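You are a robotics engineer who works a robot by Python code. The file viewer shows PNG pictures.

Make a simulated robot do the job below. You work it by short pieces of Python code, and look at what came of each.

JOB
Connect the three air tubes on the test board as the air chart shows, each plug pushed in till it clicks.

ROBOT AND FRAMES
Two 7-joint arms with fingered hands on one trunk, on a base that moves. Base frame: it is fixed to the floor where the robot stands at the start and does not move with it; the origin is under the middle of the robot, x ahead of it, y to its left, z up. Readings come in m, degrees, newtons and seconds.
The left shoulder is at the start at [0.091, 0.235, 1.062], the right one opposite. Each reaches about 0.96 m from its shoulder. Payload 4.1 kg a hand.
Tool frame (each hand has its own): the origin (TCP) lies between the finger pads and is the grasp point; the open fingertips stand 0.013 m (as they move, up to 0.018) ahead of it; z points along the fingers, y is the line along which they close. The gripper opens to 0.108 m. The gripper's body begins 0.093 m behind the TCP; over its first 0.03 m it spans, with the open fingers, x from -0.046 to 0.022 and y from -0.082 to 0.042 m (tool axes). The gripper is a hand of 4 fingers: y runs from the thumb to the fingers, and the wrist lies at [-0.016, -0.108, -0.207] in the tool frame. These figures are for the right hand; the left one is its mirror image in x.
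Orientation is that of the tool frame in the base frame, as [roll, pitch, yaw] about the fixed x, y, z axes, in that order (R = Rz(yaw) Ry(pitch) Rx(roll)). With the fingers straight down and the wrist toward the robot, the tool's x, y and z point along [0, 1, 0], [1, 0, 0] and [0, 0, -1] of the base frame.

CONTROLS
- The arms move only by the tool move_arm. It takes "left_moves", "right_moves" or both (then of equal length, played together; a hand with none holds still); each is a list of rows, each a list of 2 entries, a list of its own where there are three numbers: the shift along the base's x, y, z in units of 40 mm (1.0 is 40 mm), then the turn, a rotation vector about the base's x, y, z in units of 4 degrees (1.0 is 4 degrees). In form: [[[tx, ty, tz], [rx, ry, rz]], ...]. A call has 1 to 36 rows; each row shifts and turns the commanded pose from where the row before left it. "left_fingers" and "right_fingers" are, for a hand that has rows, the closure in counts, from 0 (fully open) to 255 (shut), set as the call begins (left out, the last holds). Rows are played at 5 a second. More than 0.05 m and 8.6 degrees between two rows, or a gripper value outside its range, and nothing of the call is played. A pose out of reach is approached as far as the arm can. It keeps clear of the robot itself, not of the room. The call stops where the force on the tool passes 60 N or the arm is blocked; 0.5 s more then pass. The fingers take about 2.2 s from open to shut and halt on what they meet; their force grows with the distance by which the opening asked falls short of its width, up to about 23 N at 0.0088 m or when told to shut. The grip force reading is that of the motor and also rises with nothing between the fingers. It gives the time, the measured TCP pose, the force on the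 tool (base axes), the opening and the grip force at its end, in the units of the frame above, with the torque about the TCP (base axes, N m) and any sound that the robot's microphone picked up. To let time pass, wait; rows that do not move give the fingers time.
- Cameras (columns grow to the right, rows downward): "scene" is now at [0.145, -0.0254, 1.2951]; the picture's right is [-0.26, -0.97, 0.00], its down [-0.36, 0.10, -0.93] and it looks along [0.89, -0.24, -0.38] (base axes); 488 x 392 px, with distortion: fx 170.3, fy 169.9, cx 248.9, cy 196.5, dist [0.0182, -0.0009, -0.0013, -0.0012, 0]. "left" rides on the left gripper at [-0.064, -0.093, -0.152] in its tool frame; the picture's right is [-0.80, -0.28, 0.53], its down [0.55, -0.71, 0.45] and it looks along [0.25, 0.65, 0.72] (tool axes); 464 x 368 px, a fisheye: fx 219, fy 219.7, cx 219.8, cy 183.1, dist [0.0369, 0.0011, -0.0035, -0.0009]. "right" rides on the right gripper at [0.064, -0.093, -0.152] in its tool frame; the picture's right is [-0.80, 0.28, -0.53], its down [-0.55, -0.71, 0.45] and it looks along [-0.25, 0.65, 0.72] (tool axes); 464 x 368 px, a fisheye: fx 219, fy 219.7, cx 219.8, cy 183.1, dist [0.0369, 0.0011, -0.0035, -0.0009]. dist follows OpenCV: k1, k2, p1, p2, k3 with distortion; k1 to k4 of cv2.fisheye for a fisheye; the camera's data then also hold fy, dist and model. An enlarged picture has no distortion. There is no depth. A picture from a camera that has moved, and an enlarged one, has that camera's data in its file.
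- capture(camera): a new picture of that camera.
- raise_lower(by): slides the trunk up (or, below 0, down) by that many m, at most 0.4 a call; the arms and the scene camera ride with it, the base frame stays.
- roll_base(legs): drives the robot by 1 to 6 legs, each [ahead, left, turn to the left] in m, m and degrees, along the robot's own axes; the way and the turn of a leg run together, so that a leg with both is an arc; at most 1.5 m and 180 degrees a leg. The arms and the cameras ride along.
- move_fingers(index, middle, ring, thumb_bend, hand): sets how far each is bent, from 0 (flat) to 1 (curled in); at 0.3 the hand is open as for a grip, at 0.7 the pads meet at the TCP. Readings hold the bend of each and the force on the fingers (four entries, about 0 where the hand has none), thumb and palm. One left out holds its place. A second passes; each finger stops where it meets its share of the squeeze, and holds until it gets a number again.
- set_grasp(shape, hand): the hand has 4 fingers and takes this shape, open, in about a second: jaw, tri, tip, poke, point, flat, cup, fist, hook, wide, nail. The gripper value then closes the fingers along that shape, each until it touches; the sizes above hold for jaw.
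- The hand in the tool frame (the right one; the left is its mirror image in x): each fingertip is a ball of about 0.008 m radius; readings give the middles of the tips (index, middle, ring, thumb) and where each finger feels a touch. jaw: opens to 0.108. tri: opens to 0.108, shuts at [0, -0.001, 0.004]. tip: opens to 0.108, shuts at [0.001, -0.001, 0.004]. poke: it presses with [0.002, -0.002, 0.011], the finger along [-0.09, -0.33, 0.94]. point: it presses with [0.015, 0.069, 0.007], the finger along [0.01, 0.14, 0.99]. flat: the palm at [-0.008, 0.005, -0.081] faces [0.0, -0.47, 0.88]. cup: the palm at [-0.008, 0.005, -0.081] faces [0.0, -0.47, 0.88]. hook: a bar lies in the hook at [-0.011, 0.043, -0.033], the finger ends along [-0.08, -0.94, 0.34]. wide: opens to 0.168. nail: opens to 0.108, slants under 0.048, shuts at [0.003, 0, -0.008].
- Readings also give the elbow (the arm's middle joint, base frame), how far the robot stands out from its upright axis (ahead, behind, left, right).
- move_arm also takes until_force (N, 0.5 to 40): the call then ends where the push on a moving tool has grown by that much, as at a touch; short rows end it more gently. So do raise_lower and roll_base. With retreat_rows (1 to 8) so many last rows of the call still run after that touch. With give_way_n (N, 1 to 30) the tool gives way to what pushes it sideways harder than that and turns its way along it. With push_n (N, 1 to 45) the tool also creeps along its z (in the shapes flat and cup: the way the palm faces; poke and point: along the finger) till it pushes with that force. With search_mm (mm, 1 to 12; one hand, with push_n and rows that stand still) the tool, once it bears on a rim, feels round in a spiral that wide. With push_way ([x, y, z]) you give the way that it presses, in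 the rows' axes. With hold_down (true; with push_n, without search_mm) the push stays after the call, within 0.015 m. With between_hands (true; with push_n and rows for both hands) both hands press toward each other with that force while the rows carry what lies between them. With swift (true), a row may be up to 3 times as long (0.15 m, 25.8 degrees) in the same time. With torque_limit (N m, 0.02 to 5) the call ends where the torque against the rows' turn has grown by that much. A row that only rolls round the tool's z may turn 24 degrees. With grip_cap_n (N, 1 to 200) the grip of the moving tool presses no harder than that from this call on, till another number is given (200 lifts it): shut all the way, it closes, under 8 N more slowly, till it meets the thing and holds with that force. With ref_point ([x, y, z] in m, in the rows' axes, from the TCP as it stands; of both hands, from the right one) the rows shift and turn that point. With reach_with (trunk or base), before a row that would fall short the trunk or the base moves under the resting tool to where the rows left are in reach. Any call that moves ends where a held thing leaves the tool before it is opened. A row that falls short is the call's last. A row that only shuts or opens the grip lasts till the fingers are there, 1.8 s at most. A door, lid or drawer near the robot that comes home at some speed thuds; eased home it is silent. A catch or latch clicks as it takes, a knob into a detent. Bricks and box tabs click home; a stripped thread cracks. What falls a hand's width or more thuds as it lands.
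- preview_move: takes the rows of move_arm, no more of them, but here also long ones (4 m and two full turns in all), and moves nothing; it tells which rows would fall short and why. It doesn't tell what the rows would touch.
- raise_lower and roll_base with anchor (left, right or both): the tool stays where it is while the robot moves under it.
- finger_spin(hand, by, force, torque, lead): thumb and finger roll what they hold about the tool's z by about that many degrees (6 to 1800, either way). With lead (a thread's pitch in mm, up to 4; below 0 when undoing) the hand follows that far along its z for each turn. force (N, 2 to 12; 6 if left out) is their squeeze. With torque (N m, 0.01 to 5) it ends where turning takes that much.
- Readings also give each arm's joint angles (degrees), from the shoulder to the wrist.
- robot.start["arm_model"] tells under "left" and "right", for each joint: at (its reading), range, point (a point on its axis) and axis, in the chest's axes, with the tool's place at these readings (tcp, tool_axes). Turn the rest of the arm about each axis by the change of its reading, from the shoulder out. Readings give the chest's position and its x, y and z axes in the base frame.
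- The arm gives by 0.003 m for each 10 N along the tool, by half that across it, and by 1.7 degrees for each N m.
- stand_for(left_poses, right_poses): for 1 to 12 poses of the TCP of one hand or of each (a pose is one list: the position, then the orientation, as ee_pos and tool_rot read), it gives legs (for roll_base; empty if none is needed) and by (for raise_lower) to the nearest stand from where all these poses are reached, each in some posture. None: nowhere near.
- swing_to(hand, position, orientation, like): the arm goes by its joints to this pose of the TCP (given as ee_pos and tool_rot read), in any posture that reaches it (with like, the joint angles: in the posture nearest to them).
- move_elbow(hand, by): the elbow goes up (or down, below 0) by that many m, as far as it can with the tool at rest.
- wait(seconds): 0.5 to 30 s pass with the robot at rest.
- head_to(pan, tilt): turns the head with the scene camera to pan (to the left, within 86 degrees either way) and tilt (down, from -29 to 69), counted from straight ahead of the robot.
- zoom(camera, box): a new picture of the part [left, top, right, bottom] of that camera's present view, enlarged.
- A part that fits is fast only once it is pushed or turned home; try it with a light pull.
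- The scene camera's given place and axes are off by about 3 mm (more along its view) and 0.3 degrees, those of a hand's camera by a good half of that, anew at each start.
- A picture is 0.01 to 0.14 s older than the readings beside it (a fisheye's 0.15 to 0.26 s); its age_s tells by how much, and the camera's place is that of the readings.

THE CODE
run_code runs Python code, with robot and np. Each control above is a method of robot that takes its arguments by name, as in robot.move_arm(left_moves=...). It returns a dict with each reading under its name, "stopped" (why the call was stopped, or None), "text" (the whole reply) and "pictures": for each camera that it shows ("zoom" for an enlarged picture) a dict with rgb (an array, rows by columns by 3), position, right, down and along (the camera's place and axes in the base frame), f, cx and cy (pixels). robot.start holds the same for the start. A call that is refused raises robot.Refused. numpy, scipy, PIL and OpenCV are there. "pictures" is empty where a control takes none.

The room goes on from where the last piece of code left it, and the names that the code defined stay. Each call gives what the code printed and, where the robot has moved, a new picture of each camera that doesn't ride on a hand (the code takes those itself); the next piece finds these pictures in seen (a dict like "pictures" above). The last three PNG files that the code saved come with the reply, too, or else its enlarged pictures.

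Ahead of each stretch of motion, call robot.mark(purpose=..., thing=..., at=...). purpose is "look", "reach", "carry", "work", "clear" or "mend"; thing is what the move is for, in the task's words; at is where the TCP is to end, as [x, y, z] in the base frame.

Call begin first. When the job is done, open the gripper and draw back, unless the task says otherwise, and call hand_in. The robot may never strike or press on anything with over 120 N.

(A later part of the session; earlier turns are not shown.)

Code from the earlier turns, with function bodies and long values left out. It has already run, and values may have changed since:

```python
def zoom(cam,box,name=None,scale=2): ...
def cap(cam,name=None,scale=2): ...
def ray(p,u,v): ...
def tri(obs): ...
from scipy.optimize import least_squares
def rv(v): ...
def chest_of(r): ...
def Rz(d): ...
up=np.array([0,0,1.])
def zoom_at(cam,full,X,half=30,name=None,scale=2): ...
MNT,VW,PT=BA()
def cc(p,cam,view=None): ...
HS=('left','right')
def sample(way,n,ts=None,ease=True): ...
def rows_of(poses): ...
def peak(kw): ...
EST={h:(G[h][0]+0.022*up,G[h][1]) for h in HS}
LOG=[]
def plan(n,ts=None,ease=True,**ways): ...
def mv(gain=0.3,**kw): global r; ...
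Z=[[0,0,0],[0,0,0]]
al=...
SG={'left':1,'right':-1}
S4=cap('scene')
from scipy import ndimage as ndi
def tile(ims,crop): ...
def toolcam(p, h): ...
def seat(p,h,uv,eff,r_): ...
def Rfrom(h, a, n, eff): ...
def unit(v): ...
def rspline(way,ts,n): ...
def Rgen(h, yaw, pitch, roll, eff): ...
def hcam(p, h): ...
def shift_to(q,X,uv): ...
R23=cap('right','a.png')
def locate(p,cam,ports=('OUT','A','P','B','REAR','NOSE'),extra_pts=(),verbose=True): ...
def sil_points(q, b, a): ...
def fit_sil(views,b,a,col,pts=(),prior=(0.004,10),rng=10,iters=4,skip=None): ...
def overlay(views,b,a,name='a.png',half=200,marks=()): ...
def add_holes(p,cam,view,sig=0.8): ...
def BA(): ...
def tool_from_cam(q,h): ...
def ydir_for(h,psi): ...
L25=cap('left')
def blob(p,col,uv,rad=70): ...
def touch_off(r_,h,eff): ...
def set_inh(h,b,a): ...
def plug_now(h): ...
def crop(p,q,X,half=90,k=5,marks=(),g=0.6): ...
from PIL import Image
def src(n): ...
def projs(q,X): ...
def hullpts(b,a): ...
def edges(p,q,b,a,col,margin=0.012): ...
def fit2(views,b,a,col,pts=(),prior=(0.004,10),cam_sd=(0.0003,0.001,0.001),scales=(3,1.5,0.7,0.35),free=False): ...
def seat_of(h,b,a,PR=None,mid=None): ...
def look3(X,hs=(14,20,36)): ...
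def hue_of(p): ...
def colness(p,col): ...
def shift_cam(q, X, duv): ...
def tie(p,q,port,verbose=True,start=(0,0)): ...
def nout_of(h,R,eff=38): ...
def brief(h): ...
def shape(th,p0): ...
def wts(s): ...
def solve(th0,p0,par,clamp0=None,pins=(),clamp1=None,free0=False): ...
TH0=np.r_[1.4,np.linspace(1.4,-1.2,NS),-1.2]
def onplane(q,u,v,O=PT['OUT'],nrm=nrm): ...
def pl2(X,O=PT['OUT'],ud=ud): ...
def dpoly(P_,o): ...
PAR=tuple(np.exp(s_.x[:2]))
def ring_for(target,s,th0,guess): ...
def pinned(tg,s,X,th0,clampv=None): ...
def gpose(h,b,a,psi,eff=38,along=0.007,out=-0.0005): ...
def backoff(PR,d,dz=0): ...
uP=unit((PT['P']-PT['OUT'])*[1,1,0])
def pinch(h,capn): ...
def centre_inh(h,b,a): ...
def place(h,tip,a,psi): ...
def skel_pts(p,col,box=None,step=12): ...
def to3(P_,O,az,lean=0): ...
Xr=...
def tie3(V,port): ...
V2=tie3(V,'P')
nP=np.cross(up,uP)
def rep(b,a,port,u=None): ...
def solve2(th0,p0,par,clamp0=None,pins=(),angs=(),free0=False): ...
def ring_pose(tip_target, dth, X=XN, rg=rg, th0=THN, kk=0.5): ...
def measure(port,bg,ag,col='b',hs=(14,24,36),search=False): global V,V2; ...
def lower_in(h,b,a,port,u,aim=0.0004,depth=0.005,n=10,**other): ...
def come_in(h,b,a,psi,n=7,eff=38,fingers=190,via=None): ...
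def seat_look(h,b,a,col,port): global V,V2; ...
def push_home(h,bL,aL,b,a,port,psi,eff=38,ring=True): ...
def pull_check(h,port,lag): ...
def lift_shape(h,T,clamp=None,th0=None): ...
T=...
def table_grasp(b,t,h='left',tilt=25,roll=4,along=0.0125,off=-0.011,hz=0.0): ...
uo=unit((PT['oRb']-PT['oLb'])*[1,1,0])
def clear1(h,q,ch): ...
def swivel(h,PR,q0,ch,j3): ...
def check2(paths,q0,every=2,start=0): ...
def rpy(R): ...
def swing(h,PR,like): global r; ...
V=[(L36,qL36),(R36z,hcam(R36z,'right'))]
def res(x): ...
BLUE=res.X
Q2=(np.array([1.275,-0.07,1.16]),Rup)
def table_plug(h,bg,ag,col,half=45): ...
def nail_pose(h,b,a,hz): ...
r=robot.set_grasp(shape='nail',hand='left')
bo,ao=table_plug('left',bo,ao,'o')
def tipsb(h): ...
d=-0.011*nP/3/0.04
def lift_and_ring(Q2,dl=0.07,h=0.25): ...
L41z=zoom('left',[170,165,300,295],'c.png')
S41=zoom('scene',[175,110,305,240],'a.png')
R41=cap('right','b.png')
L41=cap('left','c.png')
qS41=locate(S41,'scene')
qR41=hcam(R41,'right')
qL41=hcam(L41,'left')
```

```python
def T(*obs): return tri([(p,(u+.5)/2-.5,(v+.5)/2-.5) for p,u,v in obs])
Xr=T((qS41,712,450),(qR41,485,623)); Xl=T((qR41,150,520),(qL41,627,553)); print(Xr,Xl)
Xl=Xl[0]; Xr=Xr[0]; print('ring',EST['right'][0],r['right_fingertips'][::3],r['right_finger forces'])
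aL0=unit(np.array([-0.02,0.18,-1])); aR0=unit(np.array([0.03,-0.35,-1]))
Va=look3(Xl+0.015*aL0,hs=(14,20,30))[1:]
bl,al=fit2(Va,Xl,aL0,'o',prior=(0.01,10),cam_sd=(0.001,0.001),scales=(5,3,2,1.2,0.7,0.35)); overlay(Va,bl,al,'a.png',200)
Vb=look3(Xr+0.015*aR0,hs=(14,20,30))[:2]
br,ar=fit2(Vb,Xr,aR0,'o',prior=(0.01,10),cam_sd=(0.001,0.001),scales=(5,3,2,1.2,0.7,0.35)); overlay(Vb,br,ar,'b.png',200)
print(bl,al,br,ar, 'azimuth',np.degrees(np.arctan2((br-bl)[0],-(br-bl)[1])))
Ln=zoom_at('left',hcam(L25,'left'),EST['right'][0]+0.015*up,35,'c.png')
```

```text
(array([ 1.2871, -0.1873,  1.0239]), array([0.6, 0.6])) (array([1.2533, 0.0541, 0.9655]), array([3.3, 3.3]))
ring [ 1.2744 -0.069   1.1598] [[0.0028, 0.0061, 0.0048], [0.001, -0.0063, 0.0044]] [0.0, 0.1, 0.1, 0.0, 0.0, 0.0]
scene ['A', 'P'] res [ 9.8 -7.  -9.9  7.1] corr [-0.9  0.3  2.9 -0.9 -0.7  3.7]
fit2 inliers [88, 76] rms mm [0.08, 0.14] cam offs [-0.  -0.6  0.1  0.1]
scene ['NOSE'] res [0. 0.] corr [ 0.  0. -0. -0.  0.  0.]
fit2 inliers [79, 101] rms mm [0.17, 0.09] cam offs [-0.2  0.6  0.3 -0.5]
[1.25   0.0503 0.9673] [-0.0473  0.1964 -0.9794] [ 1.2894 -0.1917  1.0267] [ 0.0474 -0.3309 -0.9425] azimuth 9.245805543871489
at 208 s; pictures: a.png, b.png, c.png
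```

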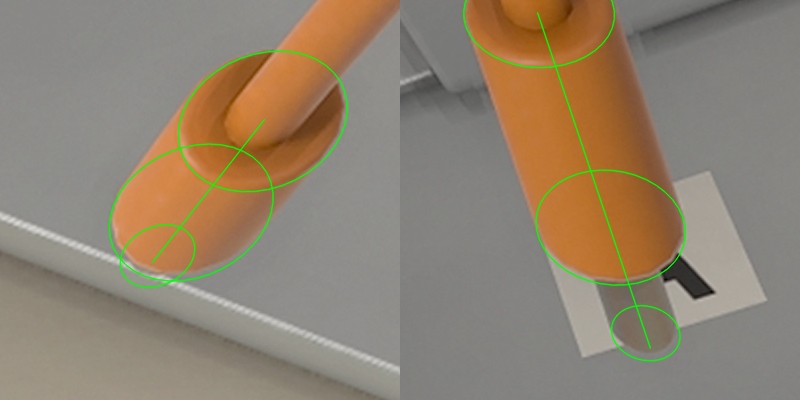

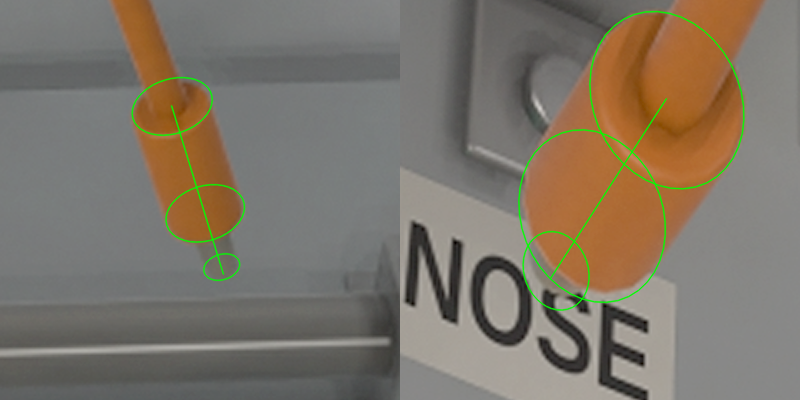

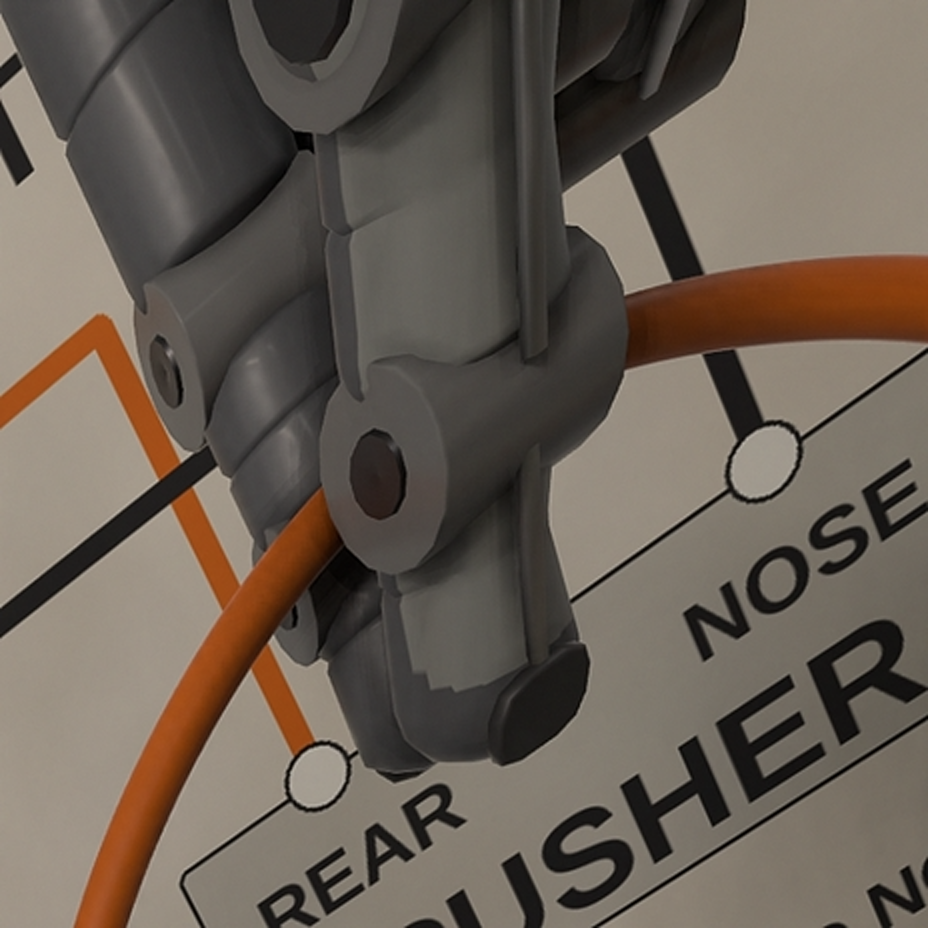

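```python
Q0,S0=EST['right']; ZC=0.021
tipL=bl+0.04*al; Yw=Rz(-18)
tgtA=PT['A']+0.016*up
Q3=(tgtA-Yw@(tipL-Q0),Yw@S0); aA=Yw@al; print(Q3[0],aA)
# hanging shape in the ring's frame
ring3=Q0-ZC*S0[:,2]; uo2=unit((br-bl)*[1,1,0])
def res(x):
    th,P_=solve2(TH0,np.array([-0.12,-0.26]),PAR,pins=[(x[0],np.array([x[2],x[3]]))],angs=[(x[0],x[1],0.5)],free0=True); res.th=th; res.P=P_
    f=lambda X:np.array([(X-ring3)@uo2,X[2]-ring3[2]])
    return np.r_[(P_[1]-f(bl))/0.001,(P_[-2]-f(br))/0.001,np.degrees(th[0])-90+11.7,np.degrees(th[-1])+90-19.5,x[2:]/0.005]
s_=least_squares(res,[0.258,0.2,0,0.001],diff_step=1e-3,x_scale=[.01,.05,.005,.005]); print(s_.x,np.degrees(s_.x[1]),s_.fun.round(1)); res(s_.x); print('moment',solve2.M); XO=s_.x; THO=res.th
O3=ring3+np.outer(res.P[:,0],uo2)+np.outer(res.P[:,1],up); O3+=np.outer(np.ones(len(O3)),(bl-O3[1])@np.cross(up,uo2)*np.cross(up,uo2)); OH=(O3-Q0)@S0
GA=gpose('left',PT['A']-0.036*aA,aA,50,along=0.009); SBA=(GA[0]-0.055*unit(GA[1][:,2]*[1,1,0])+0.014*up,GA[1])
wayR=[(Q0+(Q3[0]-Q0)*[0.45,0.75,1.0]+0.004*up,sample([(Q0,S0),Q3],2)[1][1]),Q3]
wayL=[((EST['left'][0]+SBA[0])/2+[-0.03,0.03,0],sample([EST['left'],SBA],2)[1][1]),SBA]
pl=sample([EST['left']]+wayL,18,[0,0.5,1]); pr=sample([EST['right']]+wayR,18,[0,0.45,1])
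ch=chest_of(r); q0={h:r[h+'_joint angles'] for h in HS}; check2({'left':pl,'right':pr},q0,3)
def hand_pts(h,PR,op=0.02):
    P,R=PR; s=-SG[h]; loc=[(0,op,0.004,.008),(0,-op,0.003,.008),(0,op+.012,-0.025,.011),(0,-op-.015,-0.022,.012),(0.005*s,0.045,-0.06,.013),(0,-0.045,-0.05,.018),(0.005*s,0.03,-0.09,.02),(0,-0.01,-0.09,.028),(0,-0.04,-0.11,.03),(-0.03*s,0,-0.06,.02),(-0.03*s,0.03,-0.09,.02),(0.064*s,-0.093,-0.152,.022),(-0.012*s,-0.05,-0.15,.04)]
    loc=np.array(loc); return P+loc[:,:3]@R.T,loc[:,3]
def gap(h,PR,X,op=0.02):
    C,rad=hand_pts(h,PR,op); Xd=np.vstack([X[:-1]+(X[1:]-X[:-1])*t for t in (0,.33,.66)]); d=np.linalg.norm(C[:,None]-Xd,axis=2).min(1)-rad-0.003; return round(float(d.min()),3),int(d.argmin())
for i in range(0,19,2):
    X=pr[i][0]+OH@pr[i][1].T
    print(i,'left-orange',gap('left',pl[i],X),'left-blue',gap('left',pl[i],BLUE),'orange-blue %.3f'%(np.linalg.norm(X[:,None]-np.vstack([BLUE,(BLUE[1:]+BLUE[:-1])/2]),axis=2).min()-0.006),'right-blue',gap('right',pr[i],BLUE,0.006))
print('at grasp',gap('left',GA,BLUE,0.02))
```

```text
[ 1.3524 -0.0503  1.1622] [ 0.0157  0.2014 -0.9794]
[ 0.2571  0.024  -0.0036 -0.0042] 1.374161358419177 [ 1.2  0.2 -1.1 -0.1  1.8 -0.3 -0.7 -0.8]
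moment [np.float64(-0.002660895282830665)]
3 arms 0.123 cam-cam | L 0.115 wrist-post | R 0.216 upper-pole [ 18.  13. -24. 116. -28. -68.  50.] [ 94.  39. -92. 105.  39. -67. 103.]
6 arms 0.136 cam-cam | L 0.099 wrist-post | R 0.221 upper-pole [ 16.  12. -21. 114. -28. -66.  57.] [ 94.  36. -92. 101.  41. -69. 105.]
9 arms 0.148 cam-cam | L 0.093 wrist-post | R 0.227 upper-pole [ 15.  12. -20. 110. -28. -64.  70.] [ 95.  33. -92.  96.  42. -71. 106.]
12 arms 0.154 cam-cam | L 0.102 wrist-post | R 0.232 upper-pole [ 16.  12. -21. 103. -28. -63.  85.] [ 95.  30. -92.  91.  44. -72. 106.]
15 arms 0.151 cam-hand | L 0.113 fore-edge | R 0.236 upper-pole [ 20.  12. -22.  95. -27. -61.  98.] [ 96.  28. -92.  87.  45. -73. 106.]
18 arms 0.145 cam-hand | L 0.105 fore-edge | R 0.237 upper-pole [ 22.  12. -24.  90. -27. -60. 105.] [ 96.  27. -92.  84.  45. -73. 106.]
0 left-orange (0.056, 1) left-blue (0.128, 2) orange-blue 0.116 right-blue (0.151, 0)
2 left-orange (0.06, 1) left-blue (0.128, 2) orange-blue 0.110 right-blue (0.148, 0)
4 left-orange (0.066, 0) left-blue (0.125, 0) orange-blue 0.100 right-blue (0.142, 0)
6 left-orange (0.072, 0) left-blue (0.117, 0) orange-blue 0.086 right-blue (0.135, 0)
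8 left-orange (0.078, 0) left-blue (0.107, 0) orange-blue 0.071 right-blue (0.127, 0)
10 left-orange (0.081, 0) left-blue (0.098, 0) orange-blue 0.056 right-blue (0.121, 0)
12 left-orange (0.075, 0) left-blue (0.083, 0) orange-blue 0.040 right-blue (0.115, 0)
14 left-orange (0.064, 0) left-blue (0.067, 2) orange-blue 0.027 right-blue (0.111, 0)
16 left-orange (0.052, 0) left-blue (0.056, 2) orange-blue 0.018 right-blue (0.108, 1)
18 left-orange (0.045, 0) left-blue (0.05, 4) orange-blue 0.013 right-blue (0.106, 1)
at grasp (0.015, 1)
at 208 s; pictures: none, as the robot has not moved
```

```python
Yw=Rz(-21); Q3=(tgtA-Yw@(tipL-Q0),Yw@S0); aA=Yw@al
GA=gpose('left',PT['A']-0.036*aA,aA,50,along=0.009); SBA=(GA[0]-0.055*unit(GA[1][:,2]*[1,1,0])+0.014*up,GA[1])
wayR=[(Q0+(Q3[0]-Q0)*[0.45,0.75,1.0]+0.004*up,sample([(Q0,S0),Q3],2)[1][1]),Q3]
wayL=[((EST['left'][0]+SBA[0])/2+[-0.02,0.02,0],sample([EST['left'],SBA],2)[1][1]),SBA]
kw={**plan(16,ts=[0,0.5,1],left=wayL),**plan(16,ts=[0,0.45,1],right=wayR)}; print(peak(kw))
robot.mark(purpose='carry',thing='orange tube plug over A',at=Q3[0].tolist())
r=robot.set_grasp(shape='tip',hand='left')
mv(**kw,left_fingers=190); brief('left'); brief('right')
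rw=robot.wait(seconds=1.0)
def look3(X,hs=(14,20,36)):
    S=zoom_at('scene',S4,X,hs[0]); R_=zoom_at('right',hcam(R23,'right'),X,hs[1]); L_=zoom_at('left',hcam(L25,'left'),X,hs[2])
    return [(S,cc(S,'scene')),(R_,hcam(R_,'right')),(L_,hcam(L_,'left'))]
b,a=measure('A',tgtA-0.04*aA,aA,'o'); rep(b,a,'A')
```

```text
{'left_moves': (np.float64(13.9), np.float64(4.7)), 'right_moves': (np.float64(6.5), np.float64(1.9))}
left meas-cmd mm [-2.   2.3  0.9] deg [ 0.18 -0.1   0.06]
right meas-cmd mm [-1.3  0.5  0.7] deg [-0.31 -0.28  0.1 ]
  t 213.6 left pos [1.3114, 0.1001, 0.9579] F [0.1, -0.7, -0.3] w 0.0279 grip 0.1 touch None | None []
  t 213.6 right pos [1.3444, -0.0489, 1.1629] F [0.6, 1.0, -1.0] w 0.0 grip 7.9 touch None | None []
tie A shift mm [-0.23 -0.33] inl [0, 115] mean d [0.59, -0.05]
tie A shift mm [-1.06  0.53] inl [0, 153] mean d [None, -0.01]
tie A shift mm [-0.48  0.52] inl [23, 292] mean d [0.51, -0.09]
fit2 inliers [6, 25, 8] rms mm [0.27, 0.16, 0.34] cam offs [ 0.1  0.   0.   0.  -0.2 -0.2]
tip: along row -3.7, toward wall -10.6, up 18.9 | tilt row -18.6 wall -13.5
at 215 s; pictures: scene, a.png
```

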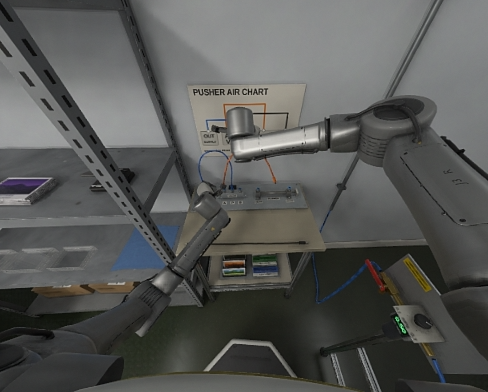

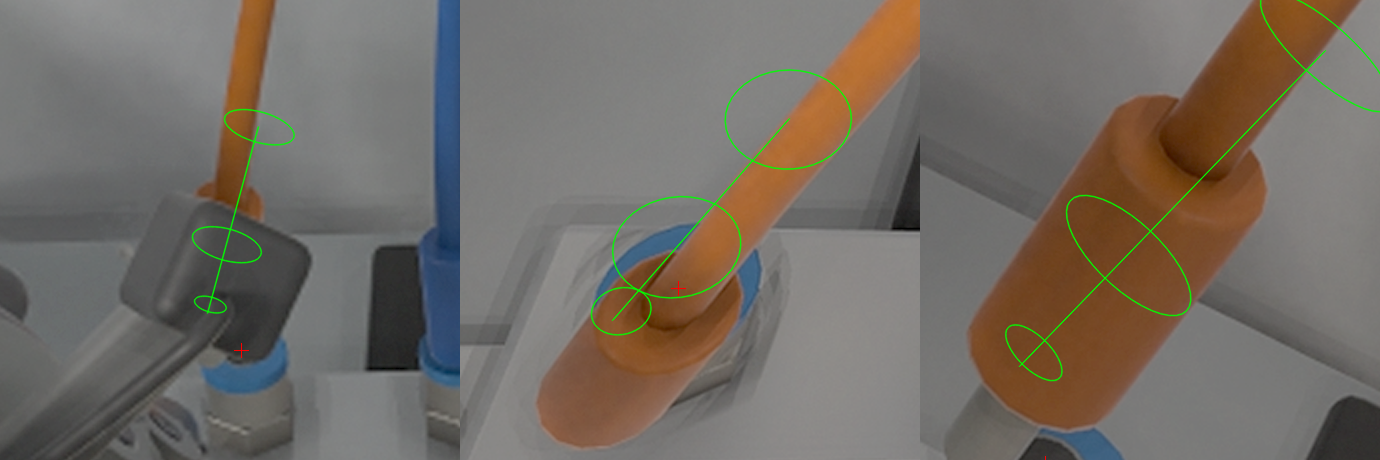

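```python
def blob(p,q,col,Xg):
    m=colness(p,col)>0.5; d=ndi.distance_transform_edt(np.pad(m,1))[1:-1,1:-1]; pxm=2*q['f']/np.linalg.norm(Xg-q['position'])
    k=d>max(0.0042*pxm,0.8*d.max())
    if not k.any(): return None
    ys,xs=np.nonzero(k); return xs.mean(),ys.mean()
def refit(V2,bg,ag,col,port,use=(0,1,2),sd=(0.0003,0.0003,0.0004)):
    ob=[(V2[k][1],)+c for k in use for c in [blob(*V2[k],col,bg)] if c]
    if len(ob)>=2:
        X,e=T(*ob); print('blob',X.round(4),e); bg=X-0.0125*ag
    W=[V2[k] for k in use]
    b,a=fit2(W,bg,ag,col,prior=(0.01,8),cam_sd=[sd[k] for k in use],scales=(3,2,1.2,0.7,0.35)); overlay(V2,b,a,'a.png',230,marks=[PT[port]]); return b,a
b,a=refit(V2,tgtA-0.04*aA,aA,'o','A',use=(1,2)); rep(b,a,'A')
Q,S_=EST['right']; print('plug azimuth from ring',np.degrees(np.arctan2(-(b-Q)[0]-0.005,(b-Q)[1])),b-Q)
R42=cap('right','b.png'); S42=zoom('scene',[175,110,305,240],'c.png')
```

```text
blob [1.3444 0.0742 0.9591] [0.1 0.1]
fit2 inliers [76, 68] rms mm [0.14, 0.15] cam offs [ 0.  -0.  -0.1  0.1]
tip: along row -3.5, toward wall -22.1, up 16.1 | tilt row -11.7 wall 0.5
plug azimuth from ring -2.139995286349793 [-0.0005  0.1211 -0.1926]
at 215 s; pictures: a.png, b.png, c.png
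```

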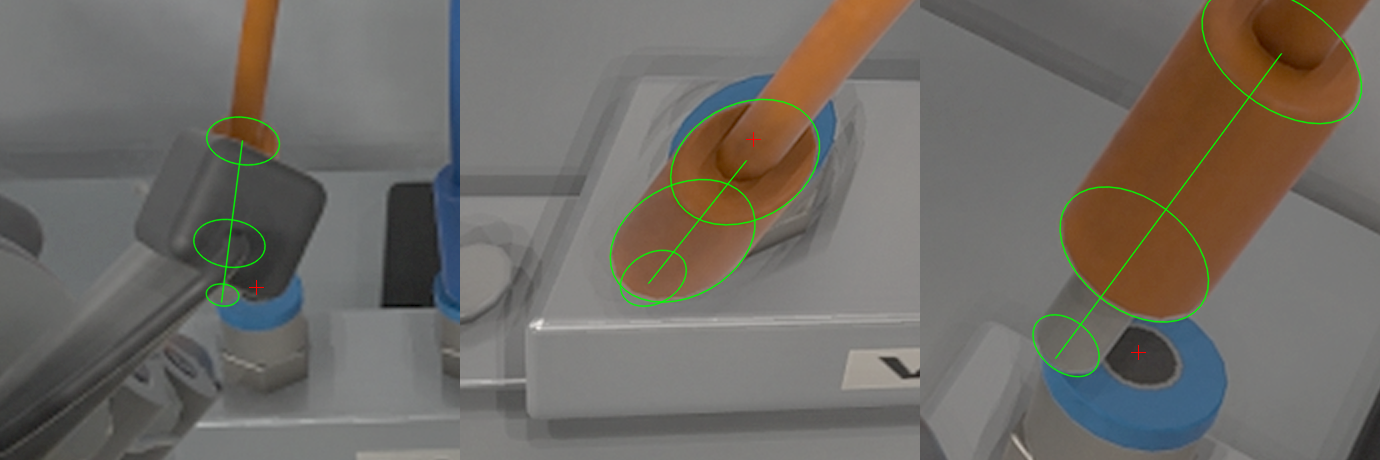

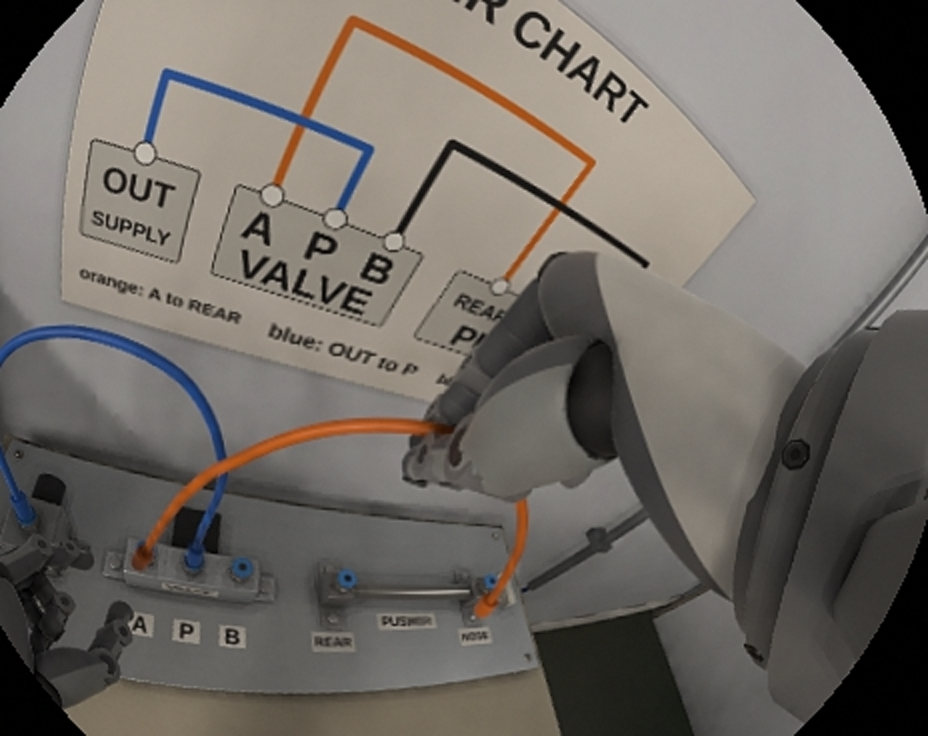

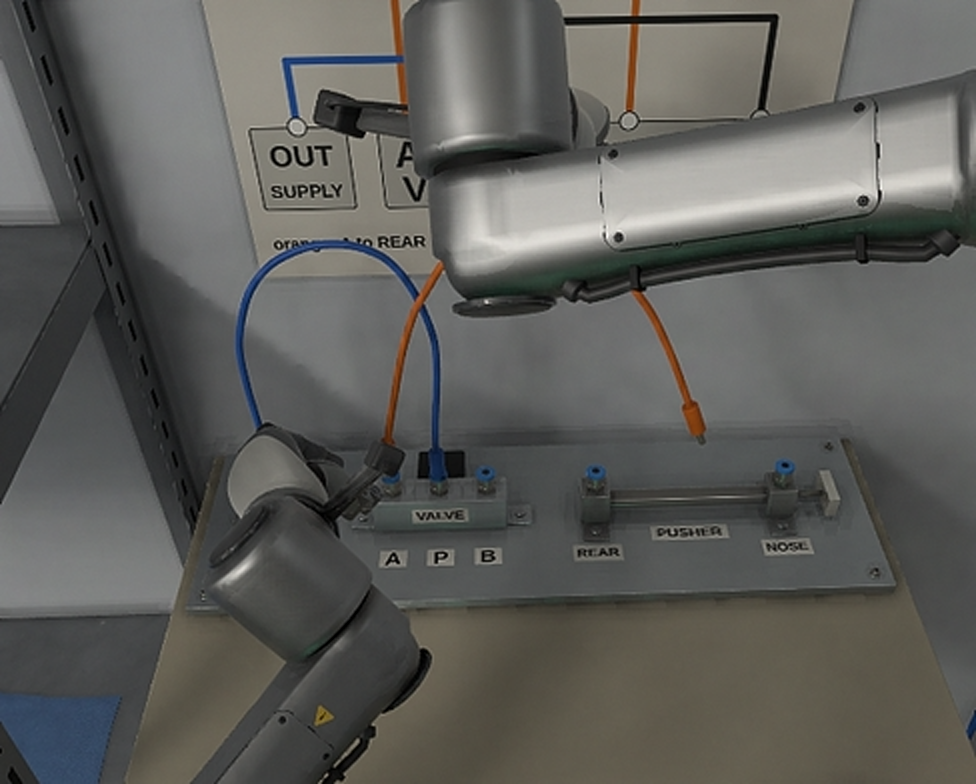

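```python
def hover(h,b,a,port,hz=0.007,yaw=0,n=7,u=None,aim=0.0):
    Q,S_=EST[h]; Yw=Rz(yaw); tg=PT[port]+hz*up+aim*(uP if u is None else u); P1=tg-Yw@(b+0.04*a-Q)
    robot.mark(purpose='carry',thing='tube plug over '+port,at=P1.tolist())
    mv(gain=0,**plan(n,**{h:[(P1,Yw@S_)]})); robot.wait(seconds=0.8); a2=Yw@a; return tg-0.04*a2,a2
def measure(port,bg,ag,col,use=(0,1,2),hs=(14,24,36)):
    global V,V2
    V=look3(bg+0.025*ag,hs=hs); V2=tie3(V,port); return refit(V2,bg,ag,col,port,use)
bg,ag=hover('right',b,a,'A',yaw=-4)
b,a=measure('A',bg,ag,'o',use=(1,2)); rep(b,a,'A')
```

```text
left meas-cmd mm [-1.4  1.6  0.6] deg [ 0.03  0.03 -0.  ]
right meas-cmd mm [-1.   0.3 -0.3] deg [-0.2  -0.08  0.08]
tie A shift mm [-0.06 -0.16] inl [0, 123] mean d [0.61, -0.05]
tie A shift mm [-0.99 -0.93] inl [10, 173] mean d [0.44, -0.09]
tie A shift mm [-0.42  0.66] inl [1, 464] mean d [0.43, -0.12]
blob [1.3684 0.0731 0.9502] [0.1 0.1]
fit2 inliers [61, 71] rms mm [0.14, 0.14] cam offs [ 0.1 -0.  -0.2 -0. ]
tip: along row 0.1, toward wall 1.4, up 7.9 | tilt row -11.6 wall 1.2
at 218 s; pictures: scene, a.png
```

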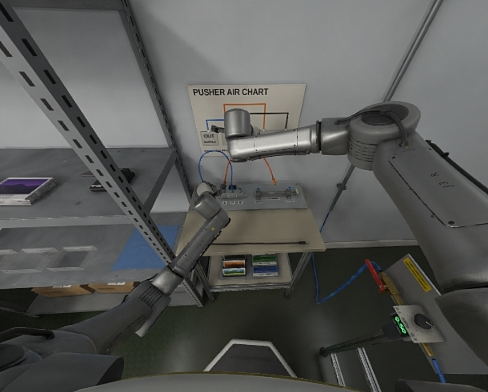

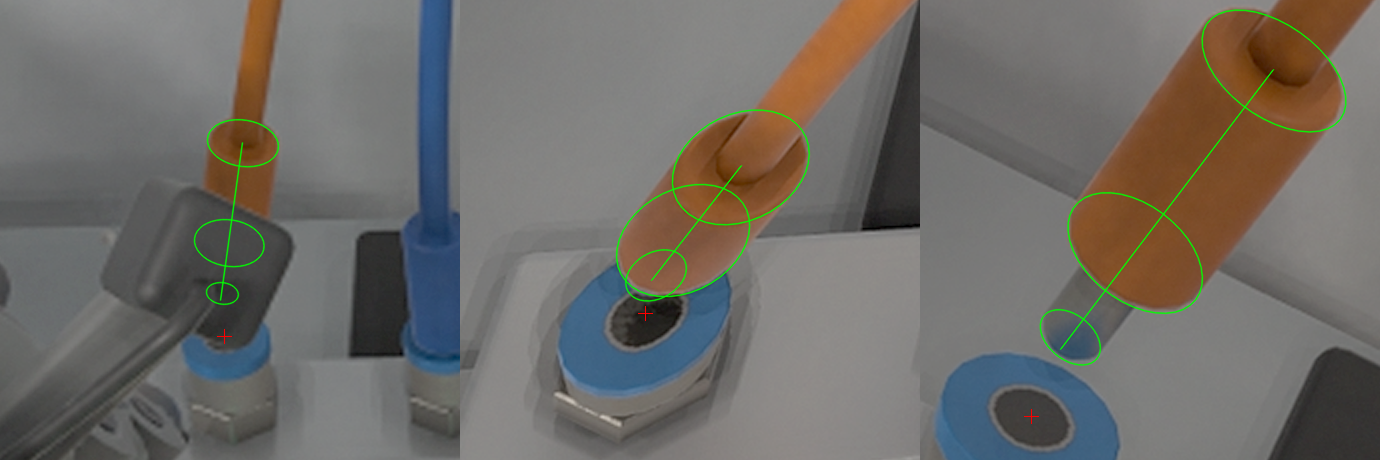

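```python
D=lower_in('right',b,a,'A',uP,aim=-0.0004,n=8); brief('right')
b,a=measure('A',b+D,a,'o',use=(1,2)); rep(b,a,'A')
```

```text
left meas-cmd mm [-1.4  1.7  0.6] deg [ 0.03  0.03 -0.  ]
right meas-cmd mm [-1.1  1.7  0.3] deg [-0.04  0.07  0.  ]
  t 220.0 right pos [1.3561, -0.0482, 1.1406] F [-0.1, -0.3, 0.0] w 0.0 grip 7.9 touch None | None []
tie A shift mm [-0.16 -0.2 ] inl [0, 117] mean d [0.55, -0.07]
tie A shift mm [-0.22 -1.05] inl [47, 174] mean d [0.3, -0.18]
tie A shift mm [-0.4   0.63] inl [7, 433] mean d [0.45, -0.13]
blob [1.3747 0.0762 0.9419] [0. 0.]
fit2 inliers [75, 77] rms mm [0.12, 0.15] cam offs [ 0.  -0.  -0.2 -0. ]
tip: along row -1.9, toward wall 8.9, up -0.8 | tilt row -10.7 wall 2.5
at 220 s; pictures: scene, a.png
```

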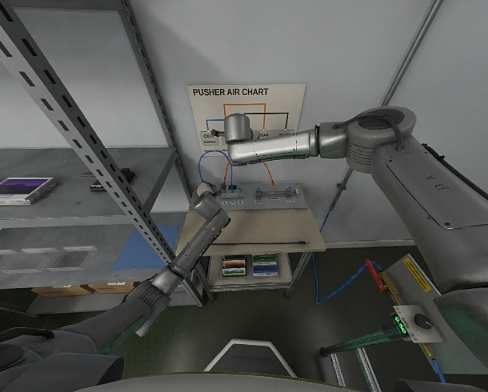

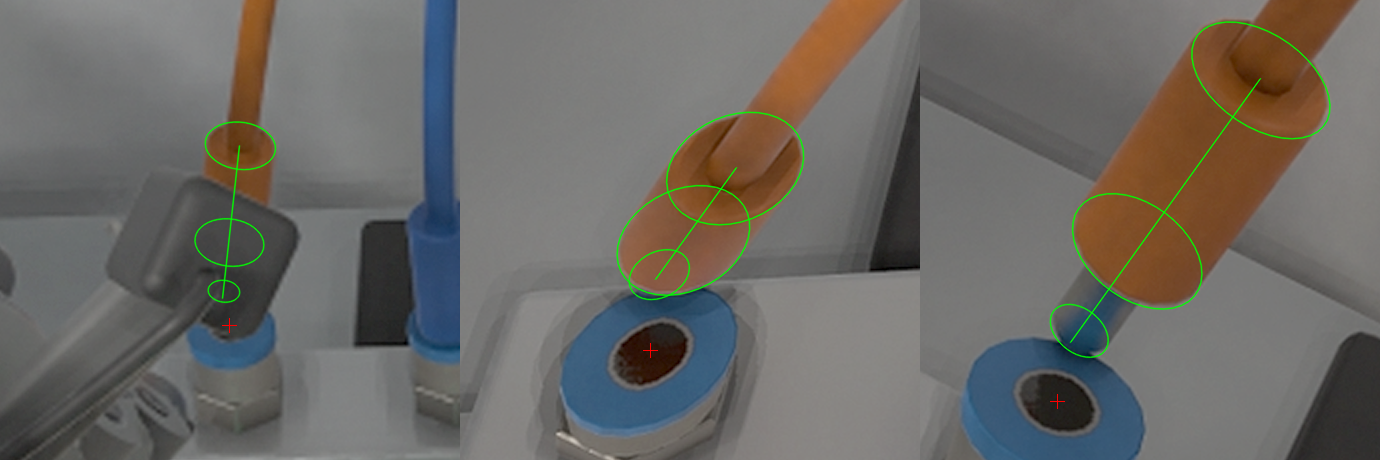

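```python
R43=cap('right'); L43=cap('left','b.png'); S43=zoom('scene',[175,110,305,240],'c.png')
im=np.dstack([colness(R41,'o'),colness(R42,'o'),colness(R43,'o')]); Image.fromarray((im*255).astype(np.uint8)[350:700,80:600]).resize((1040,700)).save('a.png')
Q,S_=EST['right']; print('plug azimuth from ring',np.degrees(np.arctan2(-(b-Q)[0]-0.005,(b-Q)[1])),b-Q,'ring yaw',np.degrees(np.arctan2(-S_[0,0],S_[1,0])))
```

```text
plug azimuth from ring -10.13673275329526 [ 0.0171  0.1239 -0.1874] ring yaw -18.897080951437285
at 220 s; pictures: b.png, c.png, a.png
```

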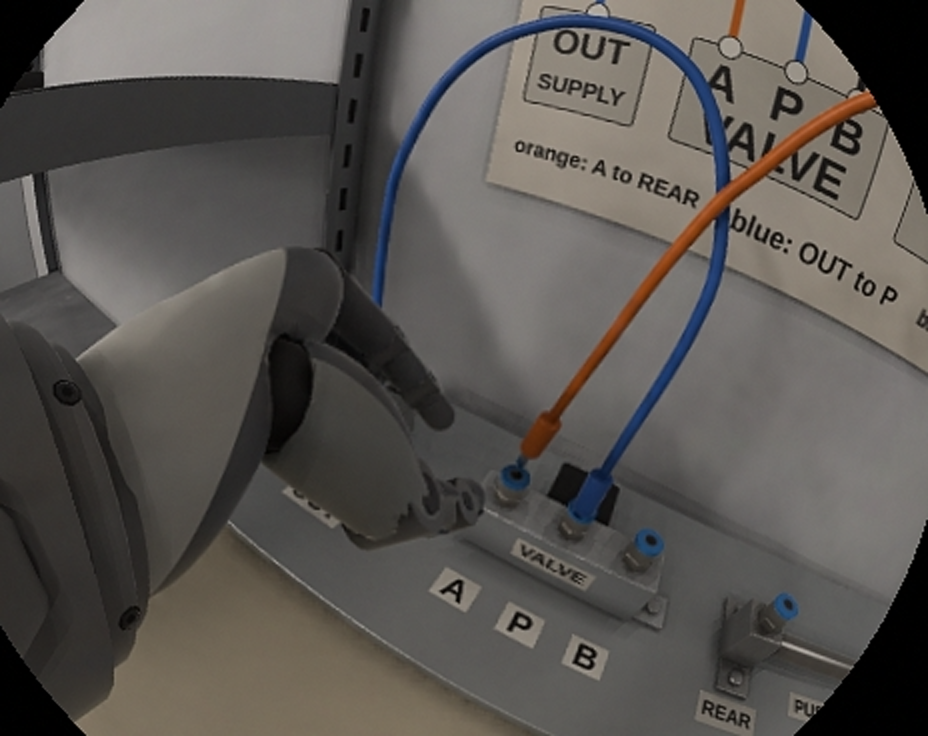

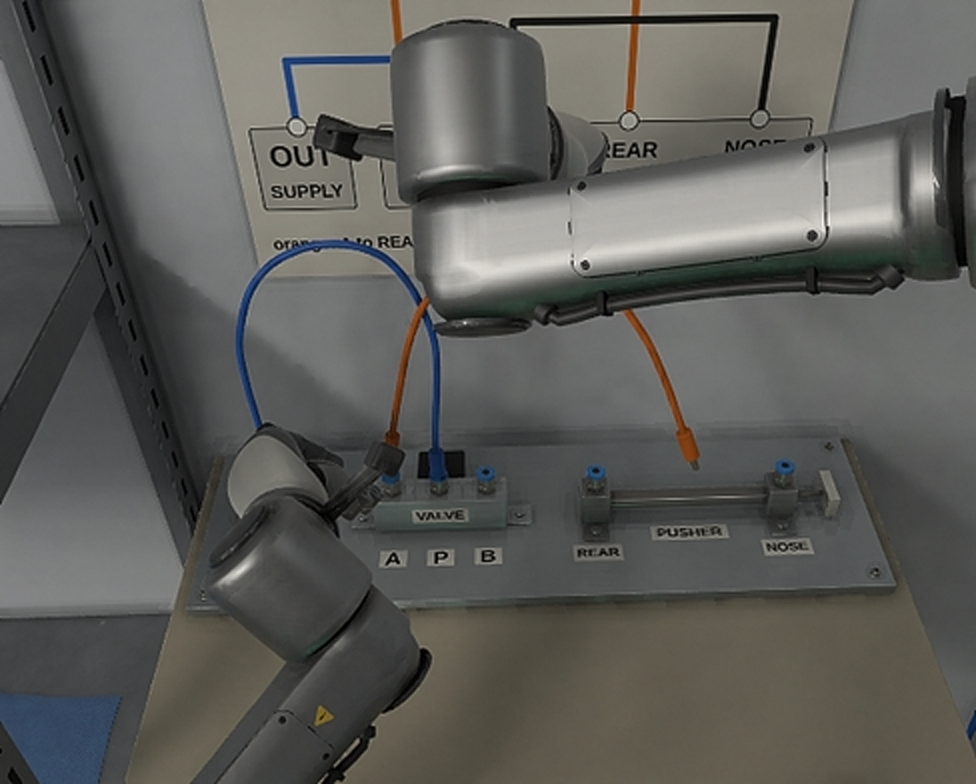

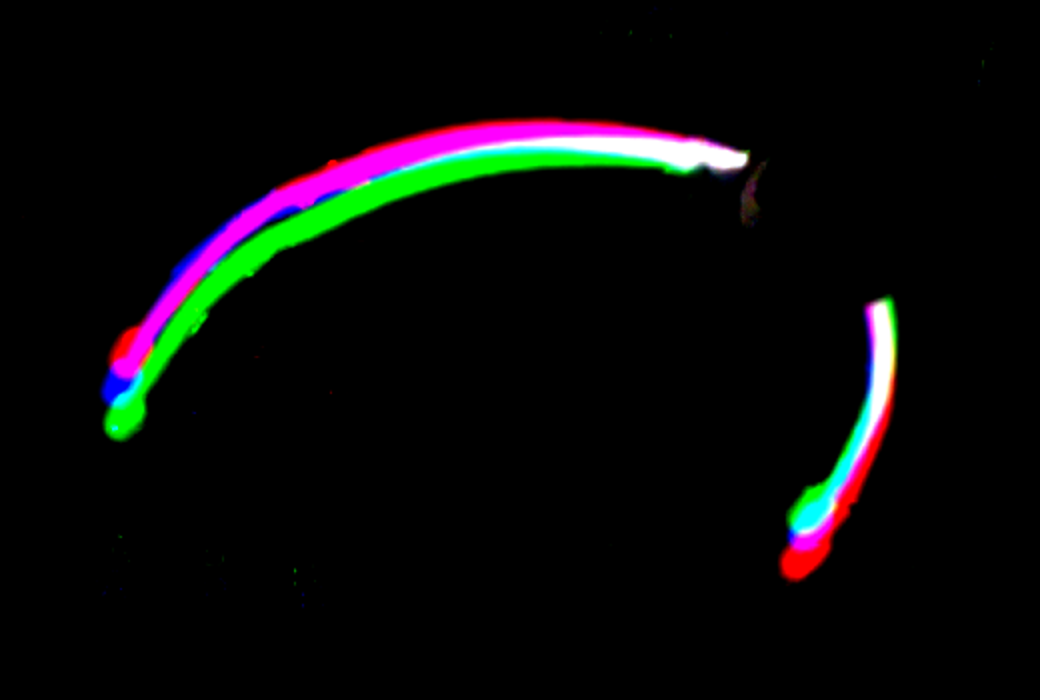

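```python
def curve3(pA,qA,ptsA,pB,qB,ptsB):
    # points of curve A matched to polyline B by nearest rays
    out=[]; RB=[ray(qB,(u-.5)/2,(v-.5)/2) for u,v in ptsB]
    for u,v in ptsA:
        o,d=ray(qA,(u-.5)/2,(v-.5)/2); best=None
        for o2,d2 in RB:
            n=np.cross(d,d2); e=abs((o2-o)@n)/np.linalg.norm(n); t=np.cross(o2-o,d2)@n/(n@n)
            if 0.1<t<1.2 and 1.3<(o+t*d)[0]<1.43 and (best is None or e<best[0]): best=(e,o+t*d)
        if best and best[0]<0.001: out.append(best[1])
    return np.array(out)
qL43=hcam(L43,'left'); qR43=hcam(R43,'right'); qS43=cc(S43,'scene')
Ob=curve3(L43,qL43,skel_pts(L43,'o',(560,90,870,410),14),R43,qR43,skel_pts(R43,'o',(140,380,420,560),1.5))
Bb=curve3(L43,qL43,skel_pts(L43,'b',(610,20,740,460),14),R43,qR43,skel_pts(R43,'b',(100,300,260,560),1.5))
f=lambda X:np.c_[(X-PT['A'])@uP,(X-PT['A'])@nP,X[:,2]-PT['A'][2]]*1000
print(f(Ob)[np.argsort(Ob[:,2])].round(0)[::2].tolist()); print(f(Bb)[np.argsort(Bb[:,2])].round(0)[::2].tolist())
print('min centre distance',np.linalg.norm(Ob[:,None]-Bb,axis=2).min())
im=np.dstack([colness(S41,'b'),colness(S42,'b'),colness(S43,'b')]); Image.fromarray((im*255).astype(np.uint8)[220:500,220:480]).resize((780,840)).save('a.png')
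```

```text
[[7.0, 11.0, 46.0], [10.0, 8.0, 66.0], [14.0, 8.0, 82.0], [17.0, 7.0, 97.0], [21.0, 5.0, 112.0], [24.0, 7.0, 124.0], [28.0, 4.0, 138.0], [32.0, 3.0, 150.0], [37.0, 1.0, 161.0], [42.0, -0.0, 172.0], [48.0, -2.0, 182.0], [55.0, -4.0, 193.0], [61.0, -6.0, 202.0], [67.0, -8.0, 211.0]]
[[42.0, 5.0, 42.0], [43.0, 3.0, 60.0], [44.0, 4.0, 67.0], [53.0, 47.0, 80.0], [52.0, 36.0, 93.0], [48.0, 7.0, 117.0], [48.0, 3.0, 131.0], [44.0, -17.0, 147.0], [39.0, -33.0, 159.0], [37.0, 8.0, 176.0], [33.0, 8.0, 187.0], [27.0, 9.0, 197.0], [23.0, 8.0, 203.0], [15.0, 8.0, 211.0], [-0.0, 8.0, 220.0]]
min centre distance 0.010445369303509935
at 220 s; pictures: a.png
```

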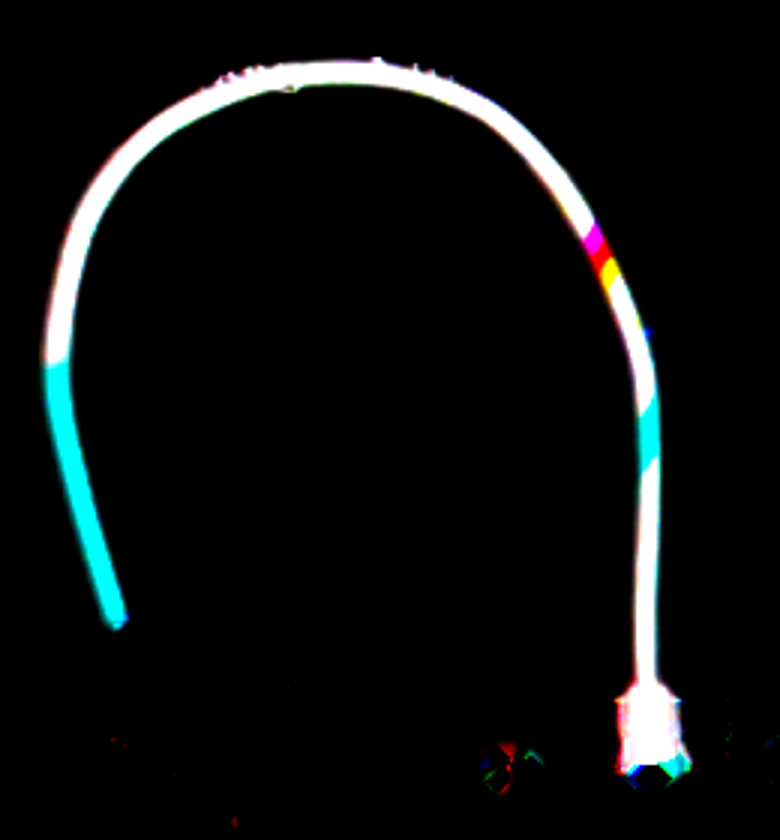

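```python
Q,S_=EST['right']; C_=Q-ZC*S_[:,2]; Yw=Rz(7)
D=PT['A']+0.006*up-(b+0.04*a)+np.array([0,0,0.004])   # 4 mm of the ring's drop was taken up by the tube
P1=C_+D+Yw@(Q-C_); Pm=Q+np.array([0,0,D[2]*0.9])
robot.mark(purpose='mend',thing='orange tube plug over A',at=P1.tolist())
mv(gain=0,**plan(8,ts=[0,0.4,1],right=[(Pm,Rz(2)@S_),(P1,Yw@S_)])); robot.wait(seconds=1.5)
b,a=measure('A',PT['A']+0.006*up-0.04*a,a,'o',use=(1,2)); rep(b,a,'A')
robot.wait(seconds=1.5)
b,a=measure('A',b,a,'o',use=(1,2)); rep(b,a,'A')
```

```text
left meas-cmd mm [-1.4  1.5  0.7] deg [ 0.13 -0.07  0.04]
right meas-cmd mm [-1.1 -0.2  0.2] deg [-0.05  0.07  0.  ]
tie A shift mm [-0.13 -0.13] inl [0, 126] mean d [0.67, -0.05]
tie A shift mm [-1.88 -2.28] inl [42, 120] mean d [0.3, -0.28]
tie A shift mm [-0.45  0.62] inl [12, 440] mean d [0.47, -0.11]
blob [1.3663 0.0699 0.9486] [0.1 0.1]
fit2 inliers [80, 71] rms mm [0.12, 0.15] cam offs [ 0.1  0.  -0.3 -0.1]
tip: along row 3.4, toward wall 0.6, up 5.8 | tilt row -10.9 wall 3.6
tie A shift mm [-0.15 -0.12] inl [0, 125] mean d [0.65, -0.05]
tie A shift mm [-2.05 -2.1 ] inl [52, 112] mean d [0.19, -0.28]
tie A shift mm [-0.55  0.63] inl [12, 401] mean d [0.44, -0.13]
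blob [1.3632 0.0696 0.9488] [0. 0.]
fit2 inliers [72, 70] rms mm [0.14, 0.15] cam offs [ 0.1  0.  -0.4 -0.1]
tip: along row 3.4, toward wall -2.2, up 5.6 | tilt row -11.0 wall 3.1
at 226 s; pictures: scene, a.png
```

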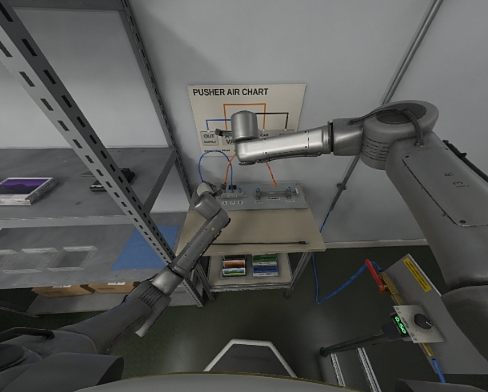

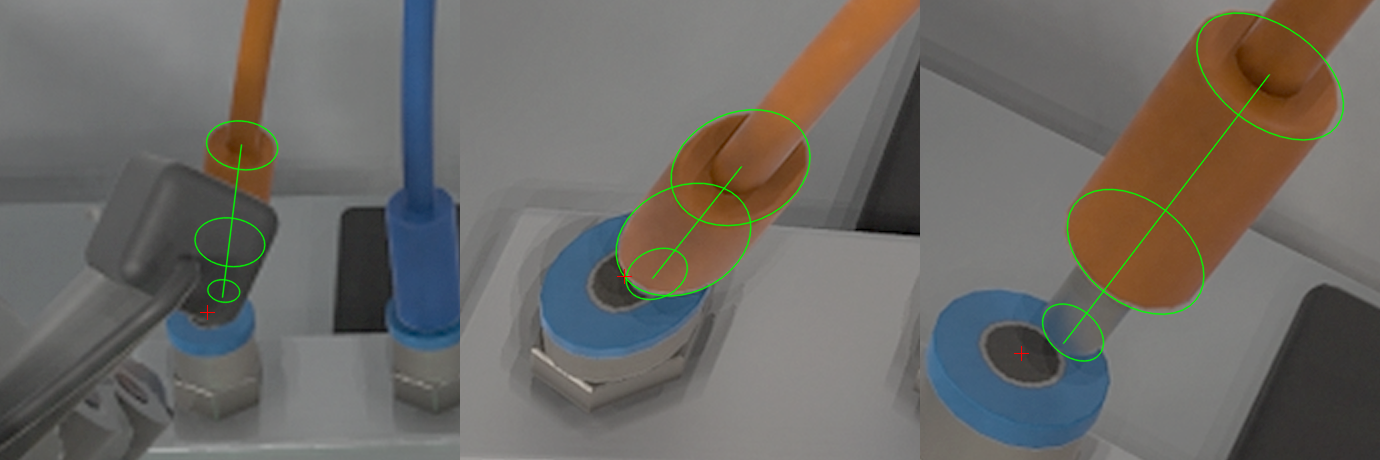

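```python
def quick(h,b,a,col,qtied):
    p=zoom_at(h,hcam(L25 if h=='left' else R23,h),b+0.025*a,36); q=dict(p); q.update({k:qtied[k] for k in ('position','right','down','along')}); return p,q
def watch(b,a,port,col,n=6,dt=1.0,cams=(1,2)):
    global V2
    for i in range(n):
        t=robot.wait(seconds=dt)['t']; W=[]
        for k in cams:
            h=('scene','right','left')[k]; p=zoom_at(h,S4 if k==0 else hcam(L25 if h=='left' else R23,h),b+0.025*a,(14,24,36)[k])
            q=cc(p,'scene') if k==0 else hcam(p,h); q0_=V[k][1]; q1=V2[k][1]
            C0=np.array([q0_['right'],q0_['down'],q0_['along']]).T; C1=np.array([q1['right'],q1['down'],q1['along']]).T; Qc=C1@C0.T
            q=dict(q); q.update({n_:Qc@q[n_] for n_ in ('right','down','along')}); W.append((p,q))
        import io,contextlib
        with contextlib.redirect_stdout(io.StringIO()): b,a=fit2(W,b,a,col,prior=(0.01,8),cam_sd=[0.0003]*len(W),scales=(4,2,1.2,0.7,0.35))
        print(t,end=' '); rep(b,a,port)
    return b,a
b,a=watch(b,a,'A','o',6)
```

```text
226.6 tip: along row 3.3, toward wall -3.1, up 5.2 | tilt row -11.1 wall 3.0
227.6 tip: along row 3.3, toward wall -4.0, up 5.5 | tilt row -11.1 wall 2.8
228.6 tip: along row 3.2, toward wall -4.6, up 5.4 | tilt row -11.2 wall 2.6
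229.6 tip: along row 3.0, toward wall -5.0, up 5.3 | tilt row -11.3 wall 2.5
230.6 tip: along row 3.0, toward wall -5.3, up 5.2 | tilt row -11.2 wall 2.6
231.6 tip: along row 2.9, toward wall -5.7, up 5.2 | tilt row -11.2 wall 2.5
at 232 s; pictures: scene, 448_zoom.png, 450_zoom.png, 451_zoom.png
```

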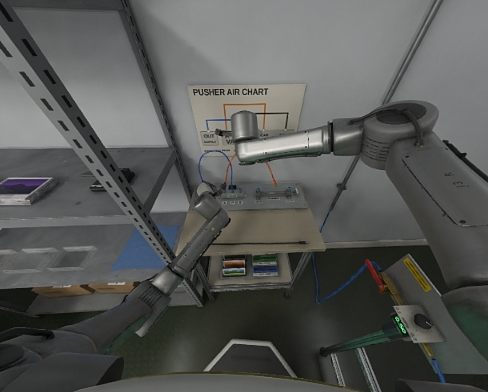

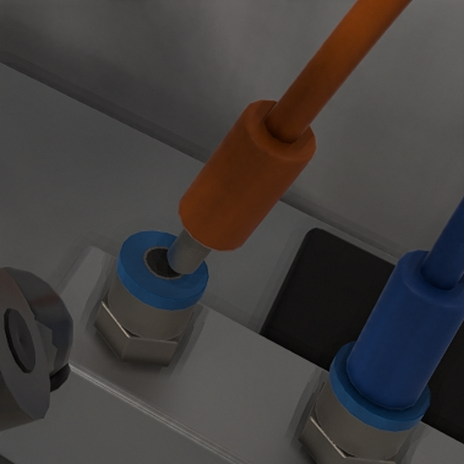

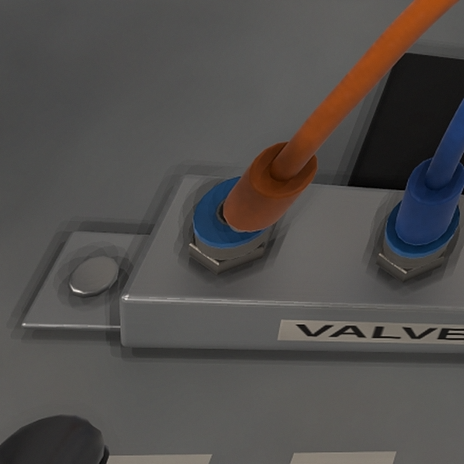

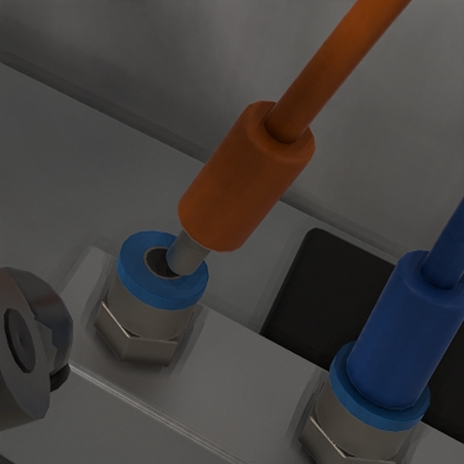

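```python
D=lower_in('right',b-0.0004*nP,a,'A',uP,aim=-0.0004,n=11); brief('right')
b,a=measure('A',b+D,a,'o',use=(1,2)); rep(b,a,'A')
```

```text
left meas-cmd mm [-1.4  1.5  0.7] deg [ 0.13 -0.07  0.04]
right meas-cmd mm [0.  0.8 0.4] deg [-0.05  0.07  0.  ]
  t 234.3 right pos [1.3542, -0.0472, 1.1413] F [-0.6, 0.1, -0.4] w 0.0 grip 8.1 touch None | None []
tie A shift mm [-0.17 -0.09] inl [3, 113] mean d [0.52, -0.07]
tie A shift mm [-1.9  -0.26] inl [30, 89] mean d [0.46, -0.23]
tie A shift mm [-0.49  0.69] inl [12, 367] mean d [0.4, -0.15]
blob [1.3659 0.0738 0.9395] [0.2 0.2]
fit2 inliers [69, 81] rms mm [0.15, 0.15] cam offs [ 0.1  0.  -0.5 -0.1]
tip: along row 0.1, toward wall -0.5, up -3.2 | tilt row -10.0 wall 1.9
at 234 s; pictures: scene, a.png
```

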